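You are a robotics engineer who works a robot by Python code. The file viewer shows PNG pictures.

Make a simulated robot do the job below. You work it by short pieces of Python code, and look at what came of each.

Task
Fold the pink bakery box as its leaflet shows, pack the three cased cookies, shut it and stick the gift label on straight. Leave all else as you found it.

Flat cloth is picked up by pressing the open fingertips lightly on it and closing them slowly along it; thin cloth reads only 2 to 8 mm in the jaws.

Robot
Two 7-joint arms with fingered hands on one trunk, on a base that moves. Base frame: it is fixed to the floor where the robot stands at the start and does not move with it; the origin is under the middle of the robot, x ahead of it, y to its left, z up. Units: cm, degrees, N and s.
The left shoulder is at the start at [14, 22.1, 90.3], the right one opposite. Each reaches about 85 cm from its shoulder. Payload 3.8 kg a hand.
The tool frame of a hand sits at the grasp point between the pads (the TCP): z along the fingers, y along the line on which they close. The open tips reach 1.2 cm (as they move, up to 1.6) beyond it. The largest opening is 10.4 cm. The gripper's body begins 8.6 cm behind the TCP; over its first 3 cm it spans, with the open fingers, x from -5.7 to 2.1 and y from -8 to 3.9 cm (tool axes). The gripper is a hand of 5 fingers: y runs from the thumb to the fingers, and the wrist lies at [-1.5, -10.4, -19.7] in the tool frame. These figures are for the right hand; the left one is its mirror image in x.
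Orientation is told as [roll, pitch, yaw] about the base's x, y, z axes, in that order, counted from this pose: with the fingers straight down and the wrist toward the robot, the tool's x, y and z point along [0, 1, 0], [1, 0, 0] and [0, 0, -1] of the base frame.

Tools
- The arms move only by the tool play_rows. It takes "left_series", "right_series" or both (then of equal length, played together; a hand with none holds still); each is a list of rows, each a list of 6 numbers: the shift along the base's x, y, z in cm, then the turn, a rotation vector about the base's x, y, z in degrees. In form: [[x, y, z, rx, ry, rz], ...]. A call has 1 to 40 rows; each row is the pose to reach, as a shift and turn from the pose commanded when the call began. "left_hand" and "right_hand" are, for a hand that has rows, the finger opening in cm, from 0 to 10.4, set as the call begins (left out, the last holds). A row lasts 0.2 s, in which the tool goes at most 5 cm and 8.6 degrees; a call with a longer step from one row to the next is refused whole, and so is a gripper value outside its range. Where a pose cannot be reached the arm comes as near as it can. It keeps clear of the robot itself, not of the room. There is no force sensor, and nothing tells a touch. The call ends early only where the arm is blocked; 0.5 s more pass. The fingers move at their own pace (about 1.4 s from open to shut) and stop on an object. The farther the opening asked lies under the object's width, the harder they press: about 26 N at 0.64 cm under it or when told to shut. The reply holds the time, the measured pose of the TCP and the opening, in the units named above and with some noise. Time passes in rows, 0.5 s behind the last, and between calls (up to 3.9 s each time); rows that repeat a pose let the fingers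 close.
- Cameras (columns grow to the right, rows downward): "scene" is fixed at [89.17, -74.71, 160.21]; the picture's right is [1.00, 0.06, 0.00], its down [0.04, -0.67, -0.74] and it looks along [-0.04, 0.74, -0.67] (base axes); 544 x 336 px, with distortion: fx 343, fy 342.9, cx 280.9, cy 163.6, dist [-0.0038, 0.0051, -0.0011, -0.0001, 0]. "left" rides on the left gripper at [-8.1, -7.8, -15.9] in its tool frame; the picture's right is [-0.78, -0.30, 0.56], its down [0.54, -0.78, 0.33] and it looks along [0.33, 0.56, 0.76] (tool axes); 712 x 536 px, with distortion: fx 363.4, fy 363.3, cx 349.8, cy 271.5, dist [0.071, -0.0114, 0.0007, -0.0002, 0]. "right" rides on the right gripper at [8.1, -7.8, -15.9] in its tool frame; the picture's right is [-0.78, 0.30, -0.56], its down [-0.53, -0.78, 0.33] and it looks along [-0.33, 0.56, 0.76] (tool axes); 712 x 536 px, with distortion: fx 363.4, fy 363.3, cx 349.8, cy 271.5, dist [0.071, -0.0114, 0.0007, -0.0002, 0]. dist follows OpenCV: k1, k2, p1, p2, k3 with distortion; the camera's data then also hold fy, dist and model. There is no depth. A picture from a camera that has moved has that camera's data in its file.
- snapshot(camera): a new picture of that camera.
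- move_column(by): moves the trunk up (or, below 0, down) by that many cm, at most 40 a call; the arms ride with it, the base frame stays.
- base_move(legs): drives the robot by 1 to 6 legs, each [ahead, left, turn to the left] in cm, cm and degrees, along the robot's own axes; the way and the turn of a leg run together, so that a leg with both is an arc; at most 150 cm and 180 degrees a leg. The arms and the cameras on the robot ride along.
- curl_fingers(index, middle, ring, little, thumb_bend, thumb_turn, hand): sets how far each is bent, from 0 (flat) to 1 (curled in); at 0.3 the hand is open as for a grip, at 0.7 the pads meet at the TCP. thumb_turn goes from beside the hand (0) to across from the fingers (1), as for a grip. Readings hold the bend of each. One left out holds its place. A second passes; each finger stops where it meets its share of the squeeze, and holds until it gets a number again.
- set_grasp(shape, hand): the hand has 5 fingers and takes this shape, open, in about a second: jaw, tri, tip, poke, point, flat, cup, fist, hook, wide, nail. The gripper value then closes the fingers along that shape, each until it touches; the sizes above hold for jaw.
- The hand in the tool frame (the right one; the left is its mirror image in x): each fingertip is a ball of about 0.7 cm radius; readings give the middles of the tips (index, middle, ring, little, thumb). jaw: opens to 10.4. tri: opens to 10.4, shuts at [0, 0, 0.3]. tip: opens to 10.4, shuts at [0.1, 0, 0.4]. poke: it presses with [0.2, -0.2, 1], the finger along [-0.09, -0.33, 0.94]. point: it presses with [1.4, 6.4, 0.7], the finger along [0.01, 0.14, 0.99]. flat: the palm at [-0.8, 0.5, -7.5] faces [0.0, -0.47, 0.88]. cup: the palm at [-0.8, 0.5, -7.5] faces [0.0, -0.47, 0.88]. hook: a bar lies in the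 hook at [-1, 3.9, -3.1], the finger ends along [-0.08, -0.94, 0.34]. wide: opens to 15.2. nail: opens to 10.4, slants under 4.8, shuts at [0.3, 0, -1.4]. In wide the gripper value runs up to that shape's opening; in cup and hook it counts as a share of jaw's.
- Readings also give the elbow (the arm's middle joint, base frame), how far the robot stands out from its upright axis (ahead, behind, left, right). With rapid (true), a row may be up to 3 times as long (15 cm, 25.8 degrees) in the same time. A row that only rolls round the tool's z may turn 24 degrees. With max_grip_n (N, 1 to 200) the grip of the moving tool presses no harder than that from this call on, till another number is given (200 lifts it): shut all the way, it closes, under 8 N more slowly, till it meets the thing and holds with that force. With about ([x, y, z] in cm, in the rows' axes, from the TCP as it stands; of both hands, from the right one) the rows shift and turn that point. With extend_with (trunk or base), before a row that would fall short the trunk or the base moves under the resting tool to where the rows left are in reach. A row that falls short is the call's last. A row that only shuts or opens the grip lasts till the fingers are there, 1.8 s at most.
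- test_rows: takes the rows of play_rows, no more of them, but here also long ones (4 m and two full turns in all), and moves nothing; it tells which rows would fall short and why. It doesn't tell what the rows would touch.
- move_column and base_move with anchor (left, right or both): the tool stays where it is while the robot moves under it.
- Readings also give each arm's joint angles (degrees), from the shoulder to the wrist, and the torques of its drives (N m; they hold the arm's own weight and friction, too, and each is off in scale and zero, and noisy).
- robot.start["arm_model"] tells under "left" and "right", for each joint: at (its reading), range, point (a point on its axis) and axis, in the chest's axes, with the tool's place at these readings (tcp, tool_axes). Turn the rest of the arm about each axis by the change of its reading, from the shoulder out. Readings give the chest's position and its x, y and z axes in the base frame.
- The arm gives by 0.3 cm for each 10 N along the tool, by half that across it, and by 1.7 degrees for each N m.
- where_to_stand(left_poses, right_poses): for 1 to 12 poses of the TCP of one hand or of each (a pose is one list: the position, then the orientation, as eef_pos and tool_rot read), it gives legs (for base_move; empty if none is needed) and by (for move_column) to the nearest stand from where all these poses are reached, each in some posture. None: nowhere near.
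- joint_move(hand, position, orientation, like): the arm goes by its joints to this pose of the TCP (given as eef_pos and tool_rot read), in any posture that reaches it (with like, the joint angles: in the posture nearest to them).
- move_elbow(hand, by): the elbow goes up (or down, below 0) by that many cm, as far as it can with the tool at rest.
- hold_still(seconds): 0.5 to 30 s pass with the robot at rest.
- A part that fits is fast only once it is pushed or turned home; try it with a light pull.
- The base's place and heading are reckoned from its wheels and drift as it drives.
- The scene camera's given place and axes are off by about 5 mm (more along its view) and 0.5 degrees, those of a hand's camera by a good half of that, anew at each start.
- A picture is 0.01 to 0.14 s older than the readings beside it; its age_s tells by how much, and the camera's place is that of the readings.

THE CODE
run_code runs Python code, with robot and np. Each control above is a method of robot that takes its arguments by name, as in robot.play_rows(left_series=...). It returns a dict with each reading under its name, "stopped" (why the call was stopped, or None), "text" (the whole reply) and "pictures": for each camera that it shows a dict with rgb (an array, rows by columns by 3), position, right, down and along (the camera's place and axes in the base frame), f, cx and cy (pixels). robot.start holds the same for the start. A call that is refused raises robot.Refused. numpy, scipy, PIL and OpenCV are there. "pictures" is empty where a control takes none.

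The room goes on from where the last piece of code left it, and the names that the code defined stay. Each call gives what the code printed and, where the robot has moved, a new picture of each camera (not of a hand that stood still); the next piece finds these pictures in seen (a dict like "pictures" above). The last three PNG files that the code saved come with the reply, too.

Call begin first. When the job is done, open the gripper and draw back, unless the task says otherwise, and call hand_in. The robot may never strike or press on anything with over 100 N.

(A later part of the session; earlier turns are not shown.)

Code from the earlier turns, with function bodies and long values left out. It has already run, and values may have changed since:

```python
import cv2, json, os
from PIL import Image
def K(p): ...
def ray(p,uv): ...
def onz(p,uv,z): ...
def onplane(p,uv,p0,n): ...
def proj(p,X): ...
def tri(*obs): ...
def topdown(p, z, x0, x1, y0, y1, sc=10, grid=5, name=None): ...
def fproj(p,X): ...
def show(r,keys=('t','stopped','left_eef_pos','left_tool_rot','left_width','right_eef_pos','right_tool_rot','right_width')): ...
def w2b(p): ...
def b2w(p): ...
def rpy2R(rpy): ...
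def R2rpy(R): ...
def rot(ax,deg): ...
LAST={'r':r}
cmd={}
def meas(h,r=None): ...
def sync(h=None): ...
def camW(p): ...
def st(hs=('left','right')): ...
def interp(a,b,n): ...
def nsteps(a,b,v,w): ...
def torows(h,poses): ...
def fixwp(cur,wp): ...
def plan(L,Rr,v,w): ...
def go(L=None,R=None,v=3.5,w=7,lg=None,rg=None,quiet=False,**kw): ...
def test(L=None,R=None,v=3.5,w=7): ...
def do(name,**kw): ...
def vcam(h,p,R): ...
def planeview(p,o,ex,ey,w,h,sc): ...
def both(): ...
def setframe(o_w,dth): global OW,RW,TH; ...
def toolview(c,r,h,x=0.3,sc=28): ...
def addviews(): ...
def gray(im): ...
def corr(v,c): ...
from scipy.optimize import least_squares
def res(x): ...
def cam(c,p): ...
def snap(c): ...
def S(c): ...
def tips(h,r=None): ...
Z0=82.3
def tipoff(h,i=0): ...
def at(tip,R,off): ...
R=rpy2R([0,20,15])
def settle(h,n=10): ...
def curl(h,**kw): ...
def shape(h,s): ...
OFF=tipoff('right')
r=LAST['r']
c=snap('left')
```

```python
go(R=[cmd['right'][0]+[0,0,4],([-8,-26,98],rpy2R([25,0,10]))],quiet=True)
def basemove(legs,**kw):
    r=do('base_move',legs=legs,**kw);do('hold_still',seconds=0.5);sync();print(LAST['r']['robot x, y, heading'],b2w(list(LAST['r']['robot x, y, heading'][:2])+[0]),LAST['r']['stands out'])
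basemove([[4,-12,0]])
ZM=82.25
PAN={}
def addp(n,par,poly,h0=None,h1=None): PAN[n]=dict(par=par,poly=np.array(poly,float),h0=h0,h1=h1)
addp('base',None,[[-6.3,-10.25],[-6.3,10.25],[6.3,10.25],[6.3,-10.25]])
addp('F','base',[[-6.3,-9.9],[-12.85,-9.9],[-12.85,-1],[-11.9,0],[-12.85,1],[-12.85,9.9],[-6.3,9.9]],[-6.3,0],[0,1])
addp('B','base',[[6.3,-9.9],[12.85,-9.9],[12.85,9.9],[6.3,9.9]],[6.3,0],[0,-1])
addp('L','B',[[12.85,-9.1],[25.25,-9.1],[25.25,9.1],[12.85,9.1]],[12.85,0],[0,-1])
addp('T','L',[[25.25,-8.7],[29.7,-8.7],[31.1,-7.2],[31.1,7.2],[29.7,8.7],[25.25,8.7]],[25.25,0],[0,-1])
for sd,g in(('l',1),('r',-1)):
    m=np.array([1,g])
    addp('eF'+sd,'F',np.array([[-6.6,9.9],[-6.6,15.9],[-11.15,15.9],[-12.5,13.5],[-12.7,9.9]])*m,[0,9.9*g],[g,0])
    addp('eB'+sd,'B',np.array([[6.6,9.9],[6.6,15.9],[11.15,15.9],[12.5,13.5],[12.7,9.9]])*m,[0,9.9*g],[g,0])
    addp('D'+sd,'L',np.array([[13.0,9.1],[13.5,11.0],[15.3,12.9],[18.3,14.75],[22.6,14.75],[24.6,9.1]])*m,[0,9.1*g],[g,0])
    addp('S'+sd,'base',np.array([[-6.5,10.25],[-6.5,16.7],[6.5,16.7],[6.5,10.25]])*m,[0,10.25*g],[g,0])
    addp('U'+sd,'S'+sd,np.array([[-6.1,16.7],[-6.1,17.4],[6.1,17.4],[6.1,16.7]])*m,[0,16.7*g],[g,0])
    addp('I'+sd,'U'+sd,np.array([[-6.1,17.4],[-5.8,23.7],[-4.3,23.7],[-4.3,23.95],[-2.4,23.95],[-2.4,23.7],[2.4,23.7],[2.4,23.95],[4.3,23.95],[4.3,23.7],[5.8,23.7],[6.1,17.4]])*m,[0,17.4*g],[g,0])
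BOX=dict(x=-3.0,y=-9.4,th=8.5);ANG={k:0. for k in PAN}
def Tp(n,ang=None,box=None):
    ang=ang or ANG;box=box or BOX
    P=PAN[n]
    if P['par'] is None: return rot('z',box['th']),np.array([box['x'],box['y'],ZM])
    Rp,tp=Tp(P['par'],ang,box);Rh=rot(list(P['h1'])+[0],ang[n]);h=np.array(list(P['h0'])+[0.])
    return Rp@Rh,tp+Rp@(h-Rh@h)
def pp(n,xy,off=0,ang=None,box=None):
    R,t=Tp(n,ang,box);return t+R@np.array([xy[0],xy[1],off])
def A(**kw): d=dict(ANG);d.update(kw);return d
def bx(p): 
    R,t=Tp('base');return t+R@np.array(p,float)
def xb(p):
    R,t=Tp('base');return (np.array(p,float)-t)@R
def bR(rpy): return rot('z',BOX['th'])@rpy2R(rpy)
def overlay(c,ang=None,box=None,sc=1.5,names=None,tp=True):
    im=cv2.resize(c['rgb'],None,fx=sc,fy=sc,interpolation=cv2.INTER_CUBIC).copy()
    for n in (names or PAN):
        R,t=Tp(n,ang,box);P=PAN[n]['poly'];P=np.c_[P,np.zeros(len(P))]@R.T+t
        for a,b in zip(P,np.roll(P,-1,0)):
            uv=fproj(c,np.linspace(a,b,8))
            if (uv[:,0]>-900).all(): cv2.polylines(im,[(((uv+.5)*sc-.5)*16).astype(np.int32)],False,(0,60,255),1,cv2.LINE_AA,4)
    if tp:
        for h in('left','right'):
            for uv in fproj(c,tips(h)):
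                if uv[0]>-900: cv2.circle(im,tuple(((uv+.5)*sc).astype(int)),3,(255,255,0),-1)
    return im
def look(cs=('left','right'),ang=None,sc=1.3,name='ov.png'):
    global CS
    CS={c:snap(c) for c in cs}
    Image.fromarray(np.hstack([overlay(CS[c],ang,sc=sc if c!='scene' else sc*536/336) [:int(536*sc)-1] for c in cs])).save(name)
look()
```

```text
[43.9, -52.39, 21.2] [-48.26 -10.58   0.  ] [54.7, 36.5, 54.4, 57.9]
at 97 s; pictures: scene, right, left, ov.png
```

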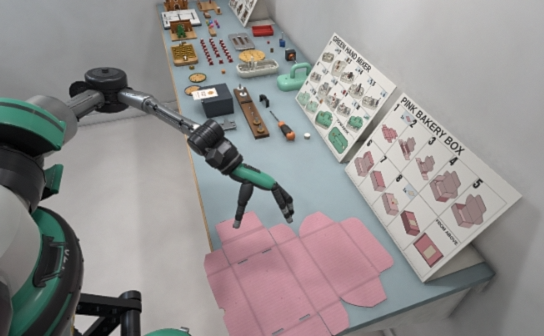

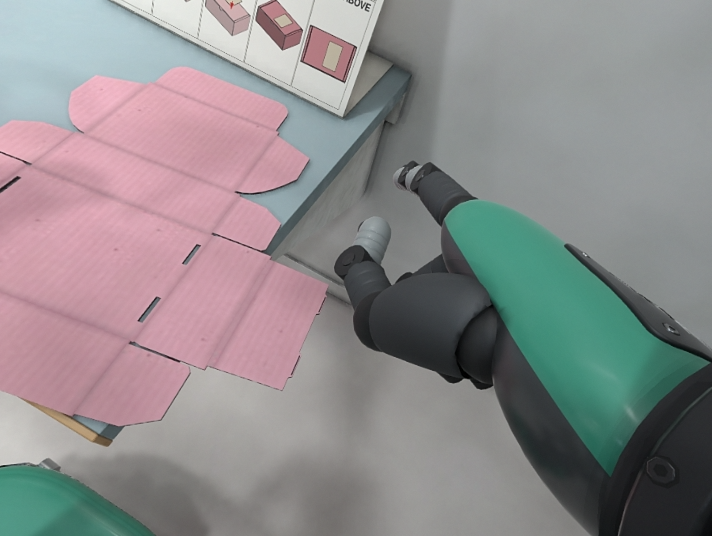

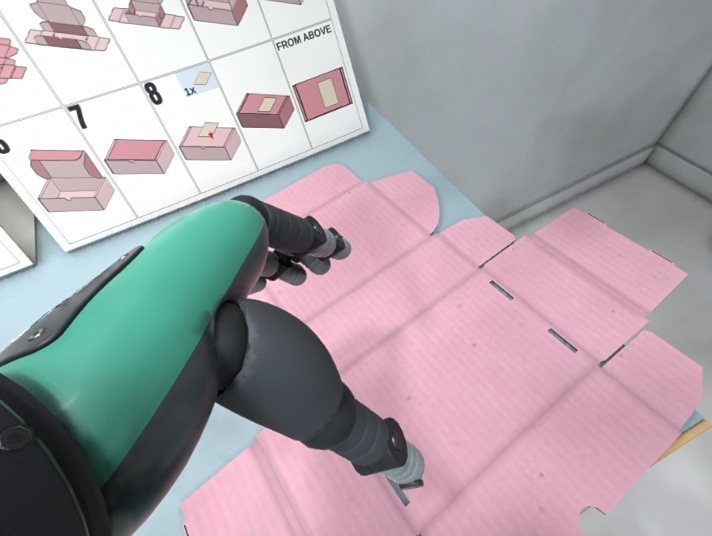

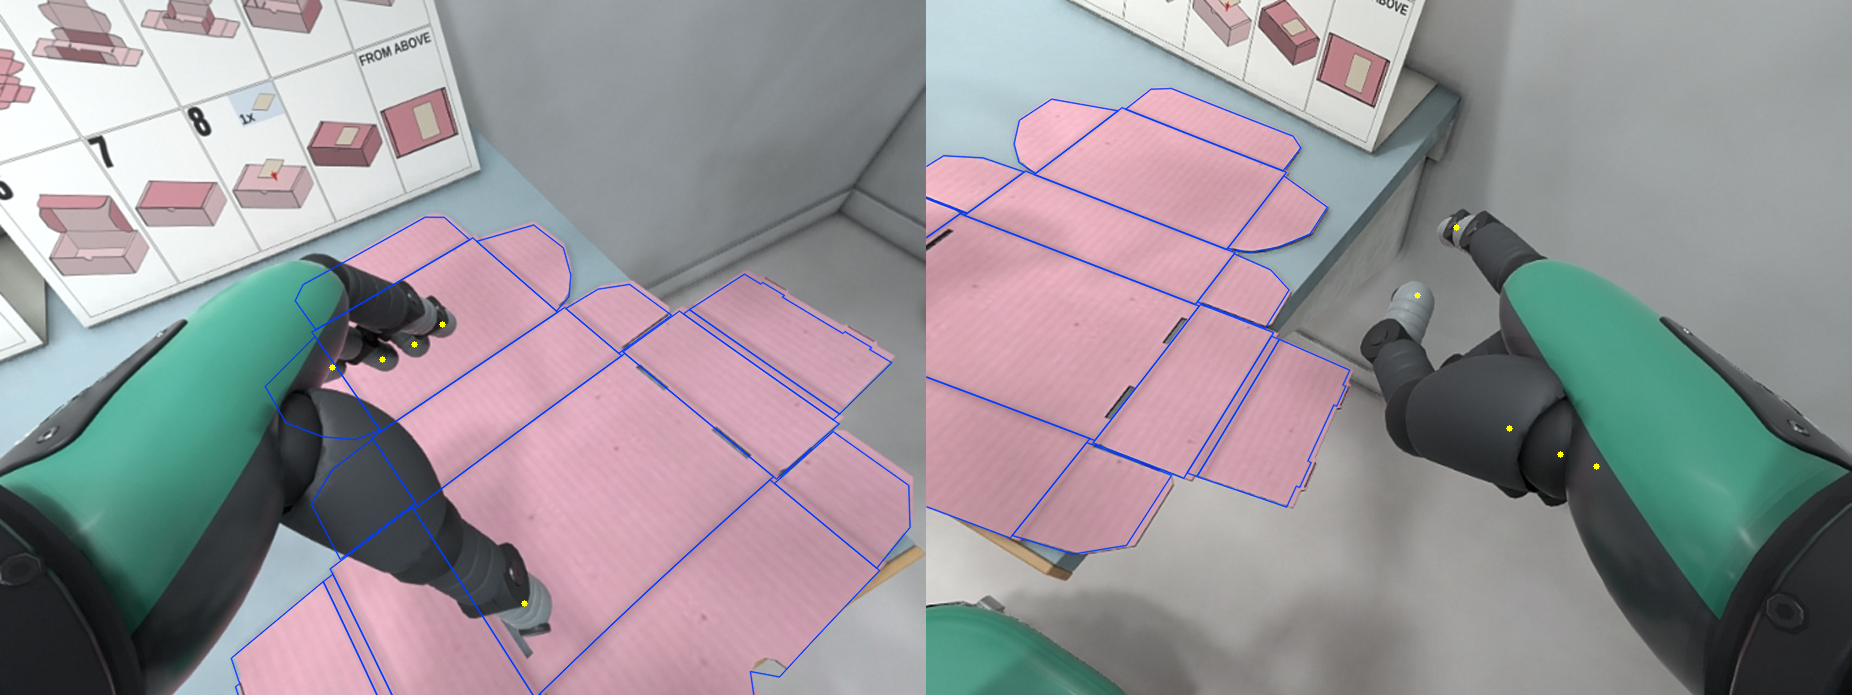

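```python
BOX.update(y=-9.6)
do('curl_fingers',hand='left',index=0.0,middle=1,ring=1,little=1,thumb_bend=1.0,thumb_turn=0.58)
shape('right','poke');settle('left')
print(LAST['r']['left_fingertips'],LAST['r']['left_bend'])
OL=tipoff('left');OR=tipoff('right')
Rh=bR([0,0,55])
Rl=bR([0,-3,-30])
def arc(n,xy,angs,off=-0.8,ang=None):
    return [pp(n,xy,off,ang={**(ang or ANG),n:a}) for a in angs]
pathF=arc('F',[-11.4,7.5],[-10,0,10,20,30,40,50,60,70,80,90,100,110])
print(np.array(pathF))
test(R=[at(bx([1.5,-2,6]),Rh,OR),at(bx([1.5,-2,0.8]),Rh,OR)])
test(L=[at(pathF[0]+[-4,0,8],Rl,OL),at(pathF[0]+[-4,0,0],Rl,OL)]+[at(p,Rl,OL) for p in pathF])
```

```text
right [0.71, 0.93, 0.95, 0.96, 1.0, 1.0] [[0.13, 0.08, 0.3], [-0.94, -0.37, -4.69], [-2.54, -0.71, -5.6], [-3.66, -0.91, -6.18], [0.65, -0.33, -4.1]]
[[-1.21, 9.62, -2.52], [1.05, -0.66, -5.67], [2.45, -1.0, -6.29], [3.58, -1.06, -6.75], [-2.26, 3.65, -3.5]] [0.0, 1.0, 1.0, 1.0, 1.0, 0.82]
[[-15.17  -3.84  80.58]
 [-15.38  -3.87  81.45]
 [-15.44  -3.88  82.35]
 [-15.35  -3.86  83.24]
 [-15.1   -3.83  84.11]
 [-14.71  -3.77  84.92]
 [-14.19  -3.69  85.64]
 [-13.55  -3.59  86.27]
 [-12.81  -3.48  86.77]
 [-11.99  -3.36  87.13]
 [-11.13  -3.23  87.35]
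 [-10.24  -3.1   87.41]
 [ -9.36  -2.97  87.32]]
every row is in reach
right fingertips at the last pose, as now bent (base frame): [[87.9, -35.8, 83.1], [88.9, -36.4, 88.1], [90.5, -36.9, 89.0], [91.7, -37.2, 89.6], [87.5, -36.2, 87.5]]
left hand would fall short: row 4, 5, 6, 7, 8, 9, 10, 11, 12, 13, 14, 15, 16, 17, 18, 19, 20, 21, 22, 23, 24, 25, 26 (row 4: joint 4 at its end (1 is at the shoulder); short by 1.1 cm and 1.0 degrees; the last pose is in reach with the trunk moved by 5.0 cm; with extend_with the robot looks for a place from which the rows are in reach)
left fingertips at the last pose, as now bent (base frame): [[77.4, -30.9, 87.2], [66.8, -28.7, 89.9], [66.5, -27.2, 90.5], [66.5, -26.1, 90.9], [71.2, -32.0, 87.9]]
at 104 s; pictures: scene, right, left
```

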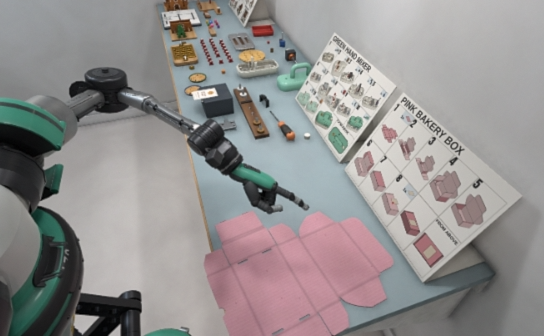

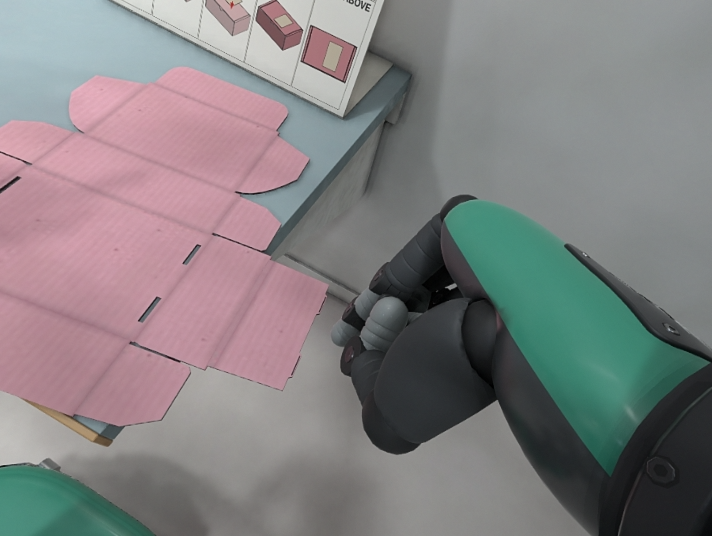

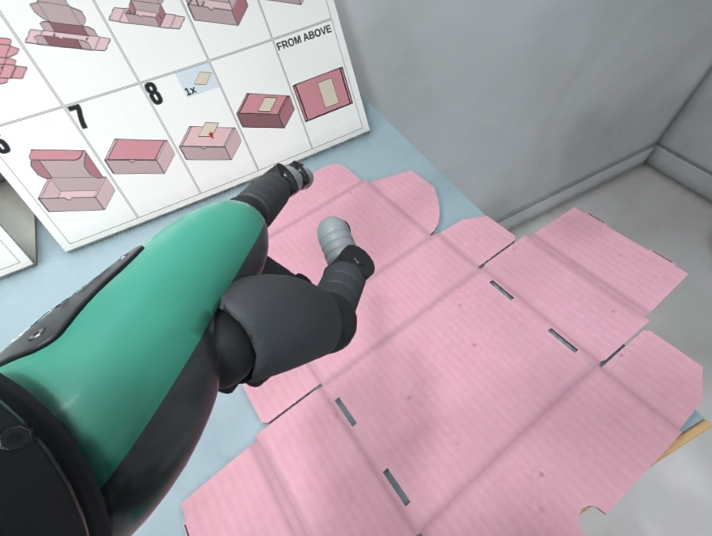

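```python
def column(by,**kw):
    do('move_column',by=by,**kw);do('hold_still',seconds=0.5);sync();r=LAST['r'];print('chest',b2w(r['chest position']),r['trunk travel left (down, up)'])
column(7)
test(R=[at(bx([1.5,-2,6]),Rh,OR),at(bx([1.5,-2,0.8]),Rh,OR)])
test(L=[at(pathF[0]+[-3.5,0,8],Rl,OL),at(pathF[0]+[-3.5,0,0],Rl,OL)]+[at(p,Rl,OL) for p in pathF])
```

```text
chest [-50.21 -10.32 127.29] [-34.3, 11.3]
every row is in reach
right fingertips at the last pose, as now bent (base frame): [[87.9, -35.9, 83.0], [88.9, -36.5, 88.0], [90.5, -37.0, 88.9], [91.7, -37.3, 89.5], [87.5, -36.3, 87.4]]
left hand would fall short: row 7, 8, 9, 10 (row 7: joint 4 at its end (1 is at the shoulder); short by 2.1 cm and 2.0 degrees; another posture of the arm reaches the last pose; with extend_with the robot looks for a place from which the rows are in reach)
left fingertips at the last pose, as now bent (base frame): [[77.3, -31.0, 87.3], [66.8, -28.8, 90.0], [66.5, -27.3, 90.6], [66.5, -26.2, 91.0], [71.2, -32.1, 88.0]]
at 106 s; pictures: scene, right, left
```

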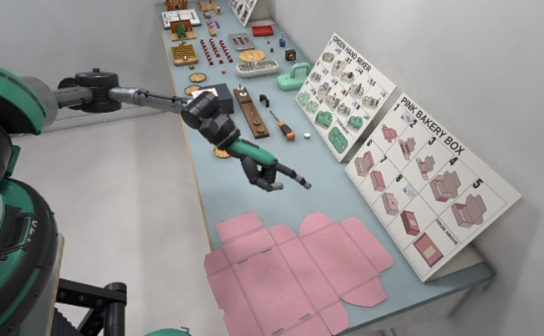

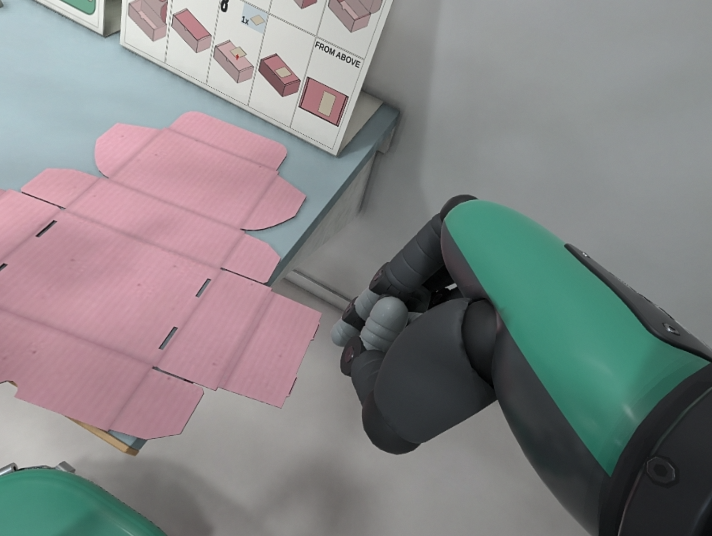

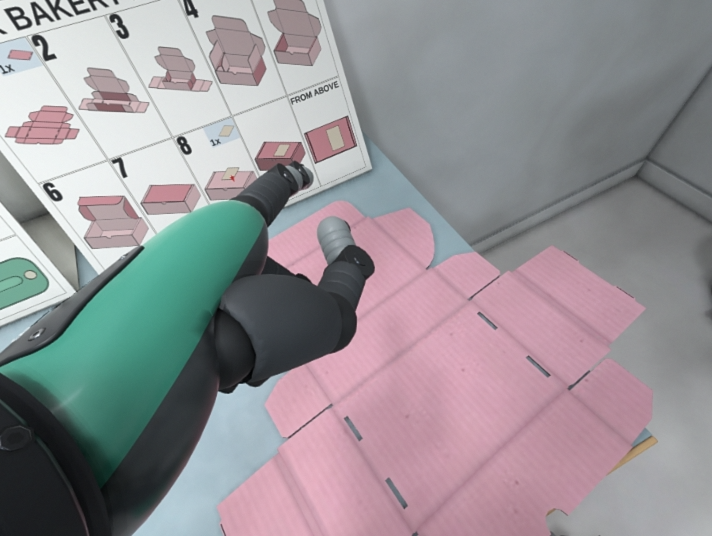

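```python
go(R=[at(bx([1.5,-2,6]),Rh,OR),at(bx([1.5,-2,1.5]),Rh,OR)])
go(R=[at(bx([1.5,-2,0.35]),Rh,OR)],v=0.5)
print(tips('right')[0])
wl=[at(pathF[0]+[4,3,10],Rl,OL),at(pathF[0]+[-3.2,0,4],Rl,OL),at(pathF[0]+[-3.2,0,-0.3],Rl,OL)]
test(L=wl)
go(L=wl)
go(L=[at(pathF[0]+[-0.3,0,-0.2],Rl,OL)],v=1)
print(tips('left'))
look()
```

```text
right p [ -1.25 -11.51  83.94] rpy [-0.1  0.1 63.6] w 0.0 | dev [-0.11 -0.02 -0.11] [-0.1 -0.   0.1] q [ 55  33 -80  87  68 -42 -14]
t 108.9 stopped None
right p [ -1.08 -11.32  83.32] rpy [-0.3 -0.4 63.6] w 0.0 | dev [0.06 0.17 0.42] [ 0.2 -0.4  0.1] q [ 55  32 -80  86  68 -40 -14]
t 110.1 stopped None
[ -1.41 -11.41  83.06]
every row is in reach
left fingertips at the last pose, as now bent (base frame): [[69.2, -35.1, 80.3], [58.8, -32.9, 83.0], [58.4, -31.4, 83.5], [58.4, -30.3, 83.9], [63.2, -36.2, 81.0]]
left p [-26.66   0.68  77.32] rpy [ -0.1  -2.8 -21.4] w 4.73 | dev [ 0.08 -0.08  0.06] [-0.   0.2  0.1] q [  4  59 -74 129 -24 -54  75]
t 113.2 stopped None
left p [-23.88   0.67  77.4 ] rpy [  0.   -2.7 -21.4] w 4.56 | dev [-0.04 -0.09  0.04] [0.1 0.3 0.1] q [  7  58 -72 127 -18 -52  72]
t 114.4 stopped None
[[-15.79  -3.94  80.15]
 [-24.36   1.99  83.03]
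 [-24.19   3.43  83.64]
 [-23.86   4.51  84.09]
 [-21.46  -2.7   81.07]]
at 114 s; pictures: scene, right, left, ov.png
```

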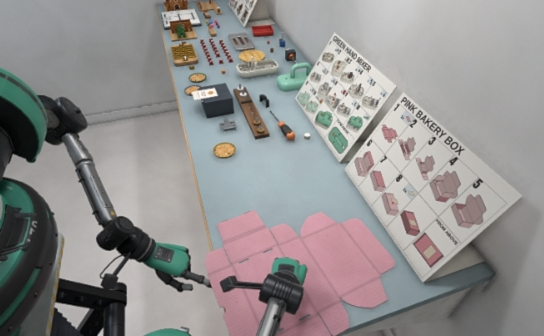

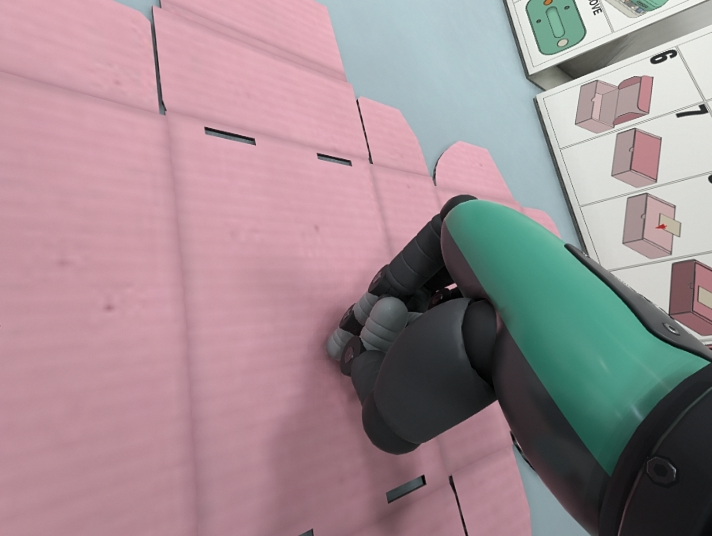

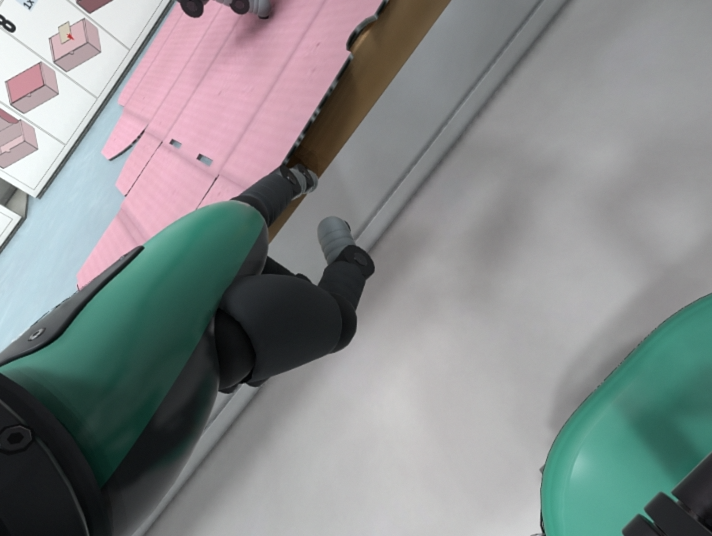

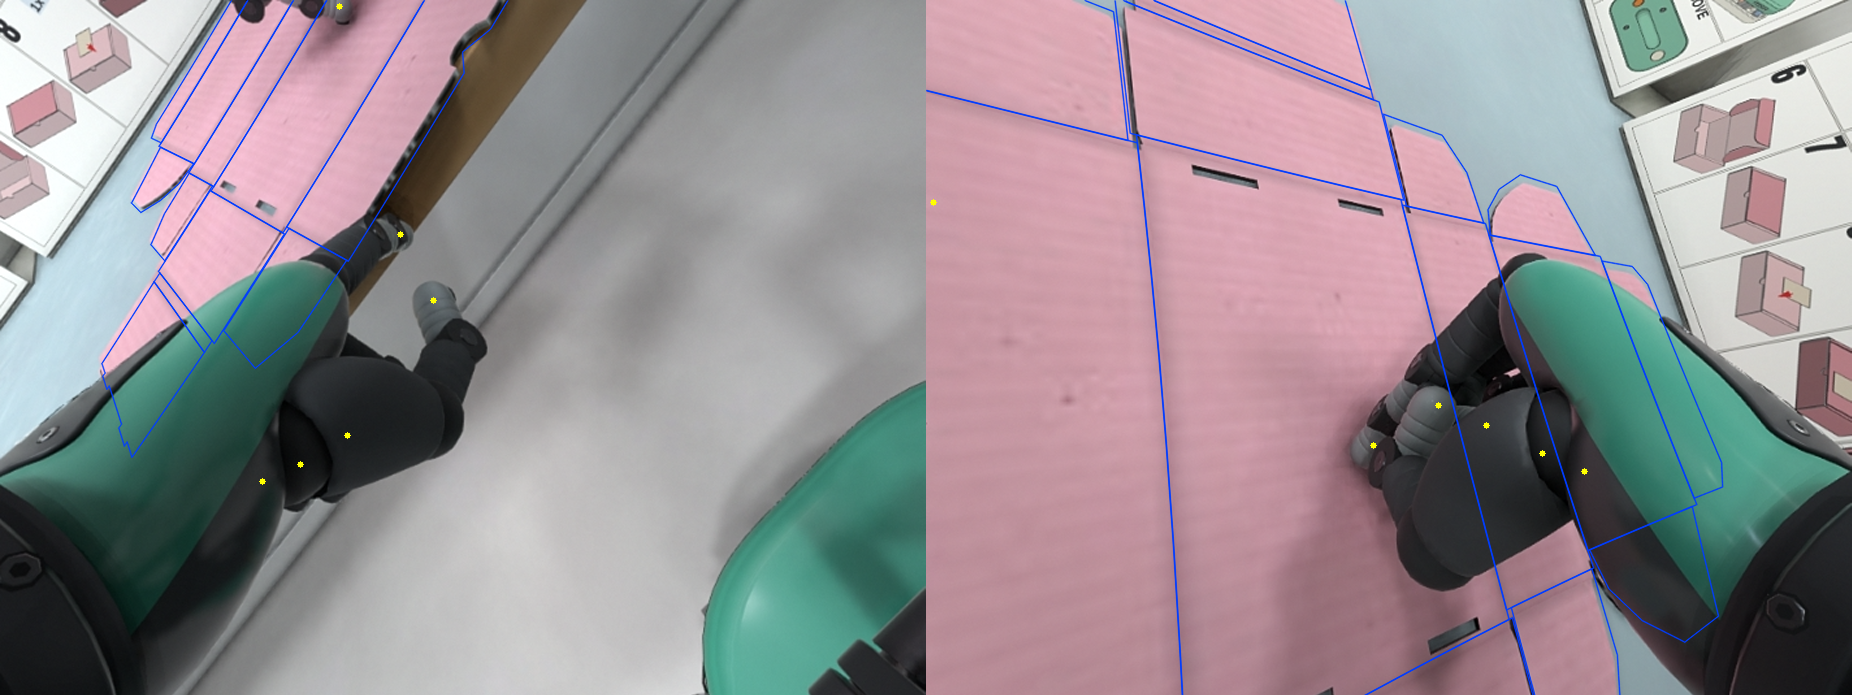

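```python
go(L=[at(pathF[0]+[-0.7,0,0],Rl,OL),at(pathF[2]+[-0.5,0,0.3],Rl,OL)]+[at(p,Rl,OL) for p in pathF[3:7]],v=0.5)
print(tips('left')[0],pathF[6],LAST['r']['left_fingertips'][0])
ANG['F']=50
look()
```

```text
left p [-22.86   1.01  82.46] rpy [  0.   -2.4 -21.8] w 4.61 | dev [-0.3   0.1  -0.16] [ 0.2  0.6 -0.3] q [ 12  63 -71 136 -10 -57  68]
t 117.7 stopped None
[-14.63  -3.72  85.31] [-14.19  -3.69  85.64] [-1.34, 9.51, -2.45]
at 118 s; pictures: scene, right, left, ov.png
```

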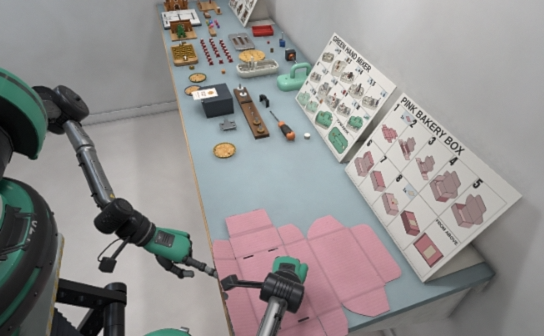

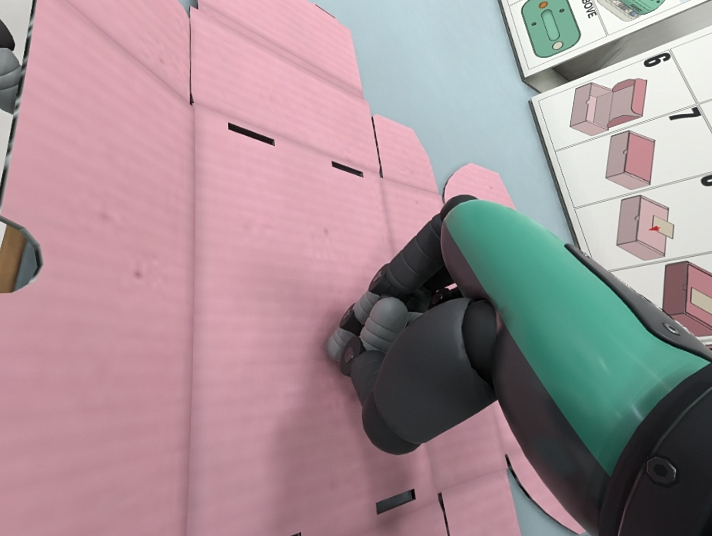

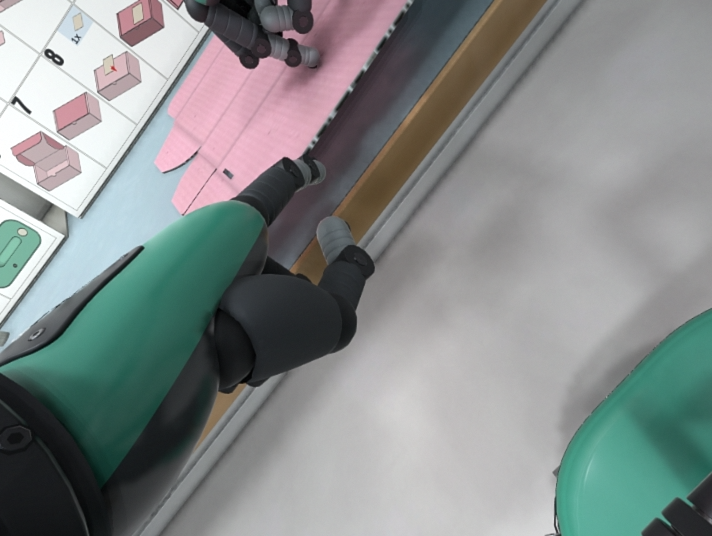

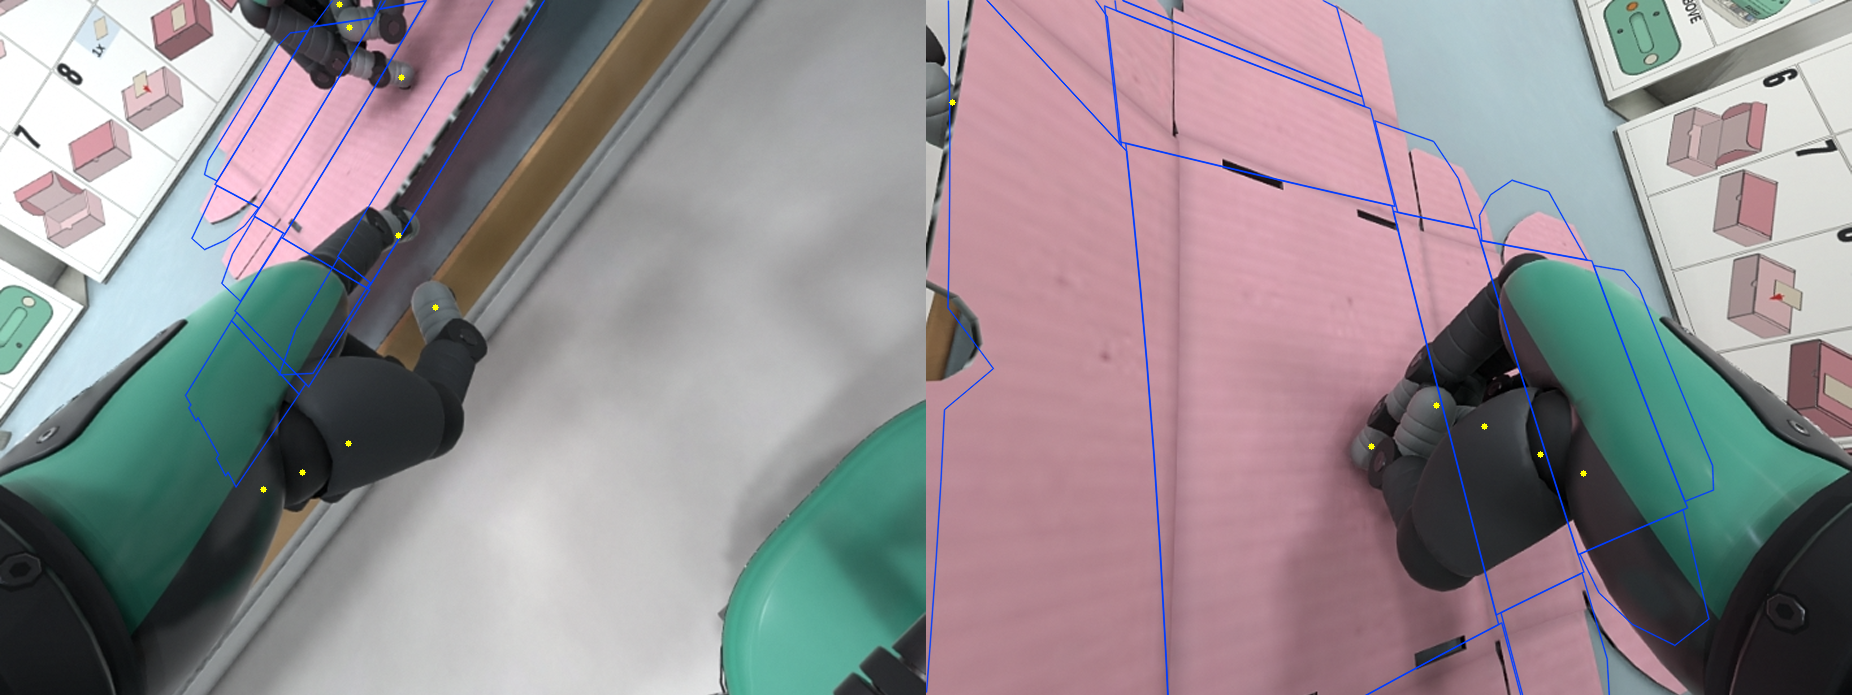

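```python
def fit(obs,free,apply=True):
    def unpack(x):
        b=dict(BOX);a=dict(ANG)
        for k,v in zip(free,x):
            (b if k in b else a)[k]=float(v)
        return b,a
    def f(x):
        b,a=unpack(x)
        return np.concatenate([fproj(c,pp(n,xy,0.07,a,b)[None])[0]-uv for c,n,xy,uv in obs])
    x0=[BOX[k] if k in BOX else ANG[k] for k in free]
    s_=least_squares(f,x0);b,a=unpack(s_.x)
    print({k:round(float(v),1) for k,v in zip(free,s_.x)},'res',f(s_.x).round(0))
    if apply: BOX.update(b);ANG.update(a)
SFL=(-3.4,9.62);SBL=(3.4,9.62);SFR=(-3.4,-9.62);SBR=(3.4,-9.62)
c=S('right')
fit([(c,'base',SFL,(251,134)),(c,'base',SBL,(347,168)),(c,'base',SBR,(395,501)),(c,'F',(-11.9,0),(42,263)),(c,'base',(-6.45,10.1),(191,100))],['x','y','th','F'])
r=LAST['r'];print(r['right_joint torques'],r['left_joint torques'],r['right_fingertips'][0]);st()
look()
```

```text
{'x': -2.3, 'y': -9.5, 'th': 2.3, 'F': 33.5} res [-2.  3.  1.  0.  0. -4. -1. -4. -1. 11.]
[8.06, 1.13, 2.41, 2.4, 0.33, -0.61, 0.0] [6.57, 4.38, 5.58, 6.47, -1.5, 0.9, 0.05] [0.37, -0.8, -0.05]
left p [-22.86   1.01  82.46] rpy [  0.   -2.4 -21.8] w 4.61 | dev [-0.3   0.1  -0.16] [ 0.2  0.6 -0.3] q [ 12  63 -71 136 -10 -57  68]
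right p [ -1.01 -11.33  83.45] rpy [-0.2 -0.6 63.5] w 0.0 | dev [0.13 0.16 0.55] [ 0.4 -0.4 -0. ] q [ 55  32 -80  86  68 -41 -14]
t 117.7 stopped None
at 118 s; pictures: ov.png
```

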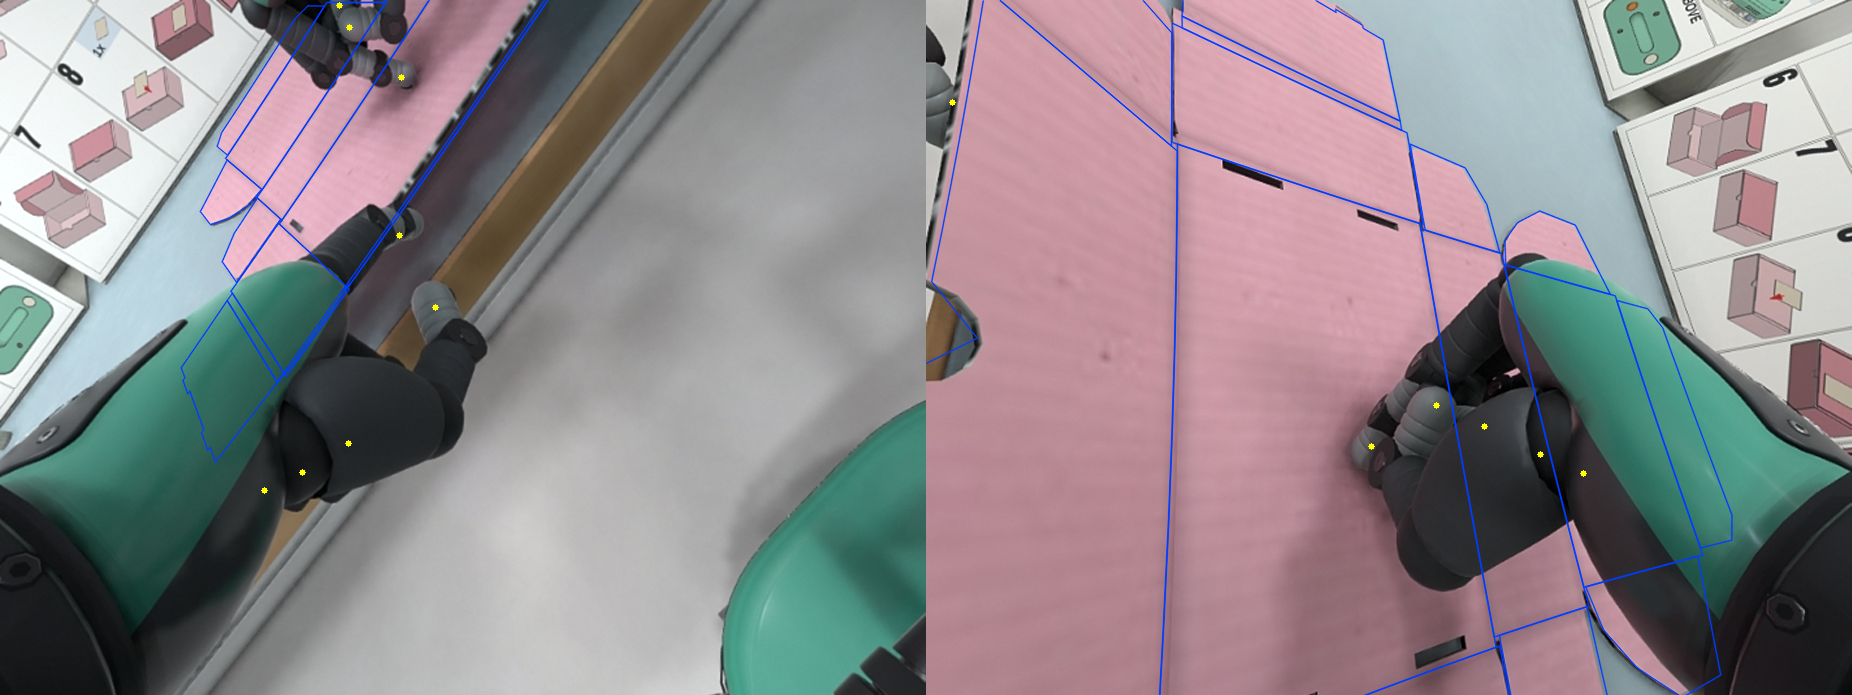

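```python
ims=[]
for p in [pathF[5],pathF[4],pathF[3]+[0,0,0.2],pathF[3]+[-0.3,0,-0.1]]:
    r=go(L=[at(p,Rl,OL)],v=0.5,quiet=True)
    print(tips('left')[0],r['left_fingertips'][0],r['left_joint torques'],r['right_joint torques'])
    ims.append(snap('right')['rgb'])
Image.fromarray(np.vstack([np.hstack(ims[:2]),np.hstack(ims[2:])])).save('seq.png')
```

```text
[-14.82  -3.3   84.69] [-0.86, 9.54, -2.45] [5.69, 4.7, 4.87, 6.39, -1.18, 0.87, 0.01] [10.01, 1.23, 3.89, 2.36, 0.11, -0.1, -0.06]
[-14.77  -3.81  84.5 ] [-1.18, 10.0, -2.89] [5.45, 3.82, 4.39, 5.9, -1.12, 0.76, 0.04] [10.23, 1.13, 4.12, 2.88, 0.25, -0.1, 0.0]
[-15.35  -3.97  83.61] [-1.23, 9.73, -2.49] [4.37, 5.61, 2.8, 5.32, -0.59, 0.38, -0.02] [11.05, 1.12, 4.41, 2.92, 0.24, -0.07, -0.01]
[-15.74  -3.89  83.1 ] [-1.22, 9.56, -2.41] [4.26, 4.53, 2.78, 5.1, -0.46, 0.28, -0.11] [11.6, 0.32, 5.12, 2.53, 0.04, 0.22, -0.03]
at 122 s; pictures: scene, left, seq.png
```

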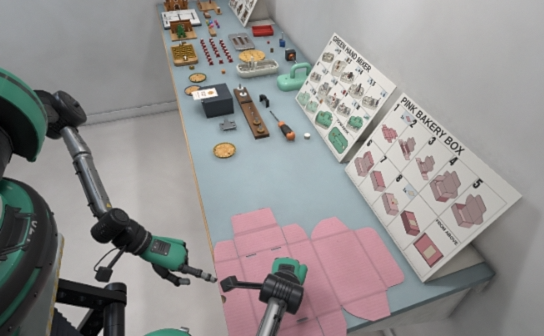

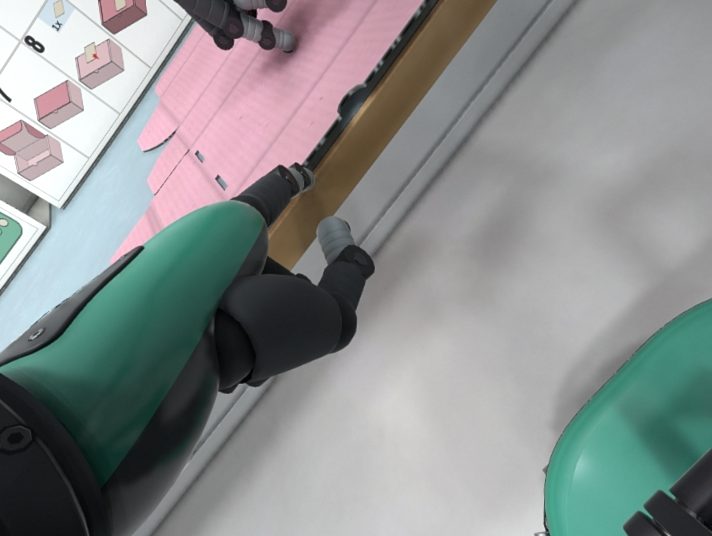

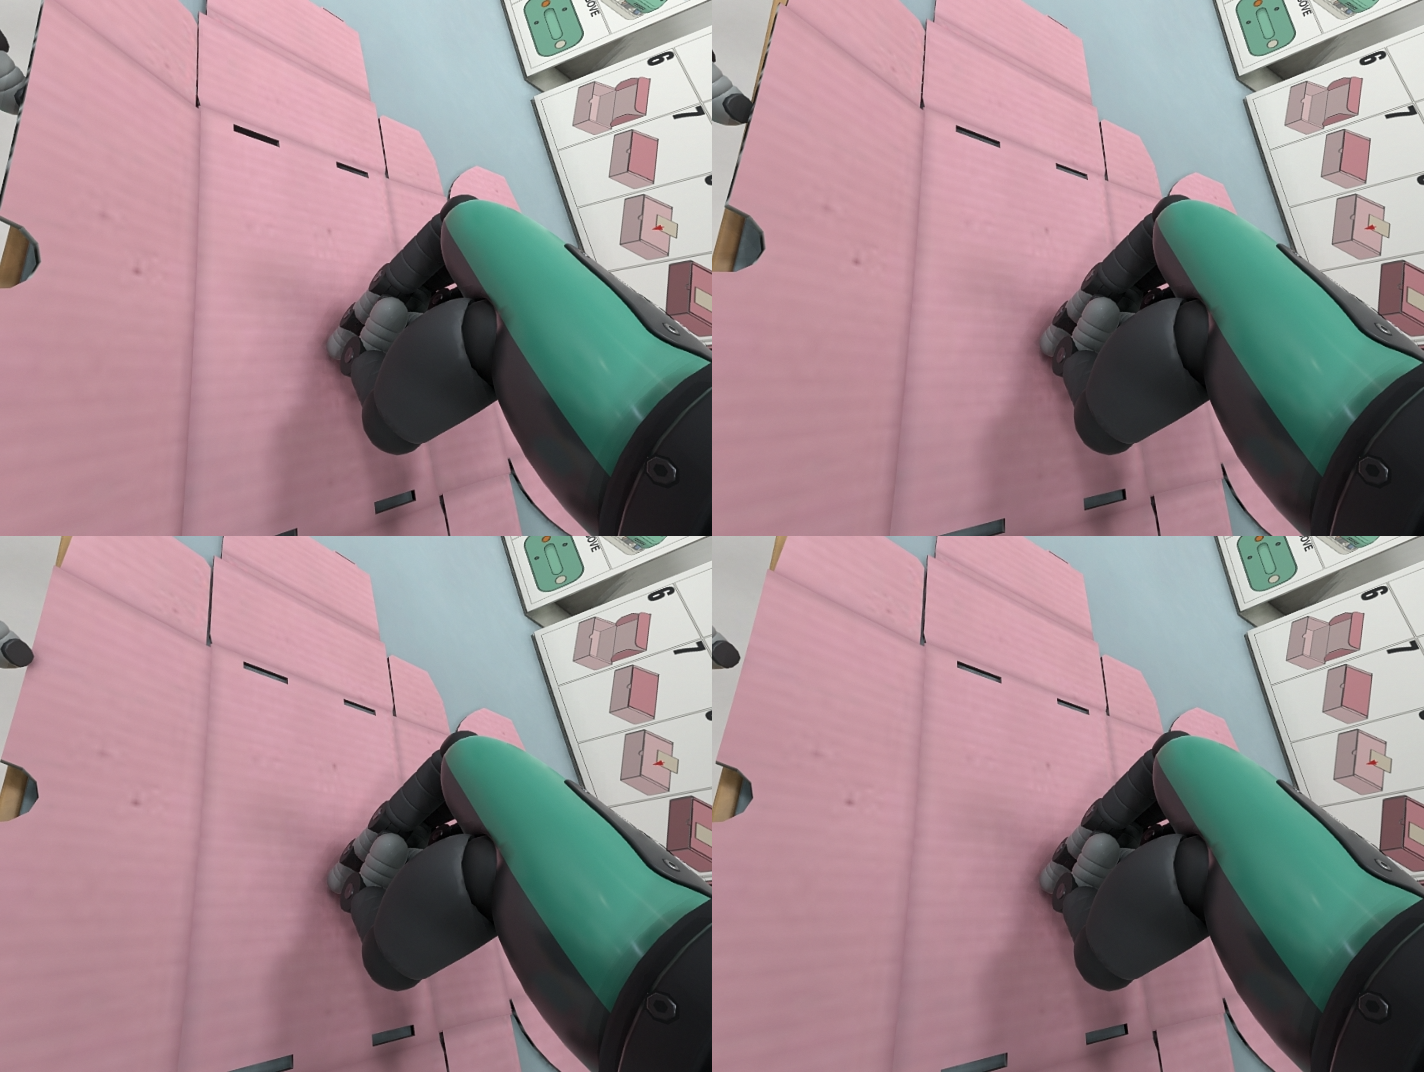

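```python
go(L=[cmd['left'][0]+[-1.5,0,0],cmd['left'][0]+[-1.5,2,4],([-12,10,92],rpy2R([-25,0,-20]))],R=[cmd['right'][0]+[0,0,4],cmd['right'][0]+[0,-4,8],([-8,-26,95],rpy2R([25,0,15]))])
look()
topdown(CS['right'],Z0,-22,30,-40,16,18,grid=2,name='td.png');
```

```text
left p [-11.92   9.7   92.06] rpy [-24.9   0.  -19.9] w 4.67 | dev [ 0.08 -0.3   0.06] [ 0.1 -0.   0.1] q [ 30  85 -59 124  78 -24  23]
right p [ -7.9  -26.21  94.88] rpy [25.1 -0.1 15.1] w 0.0 | dev [ 0.1  -0.21 -0.12] [ 0.1 -0.1  0.1] q [ 45  76 -67 124  64 -34  44]
t 126.0 stopped None
at 126 s; pictures: scene, right, left, ov.png, td.png
```

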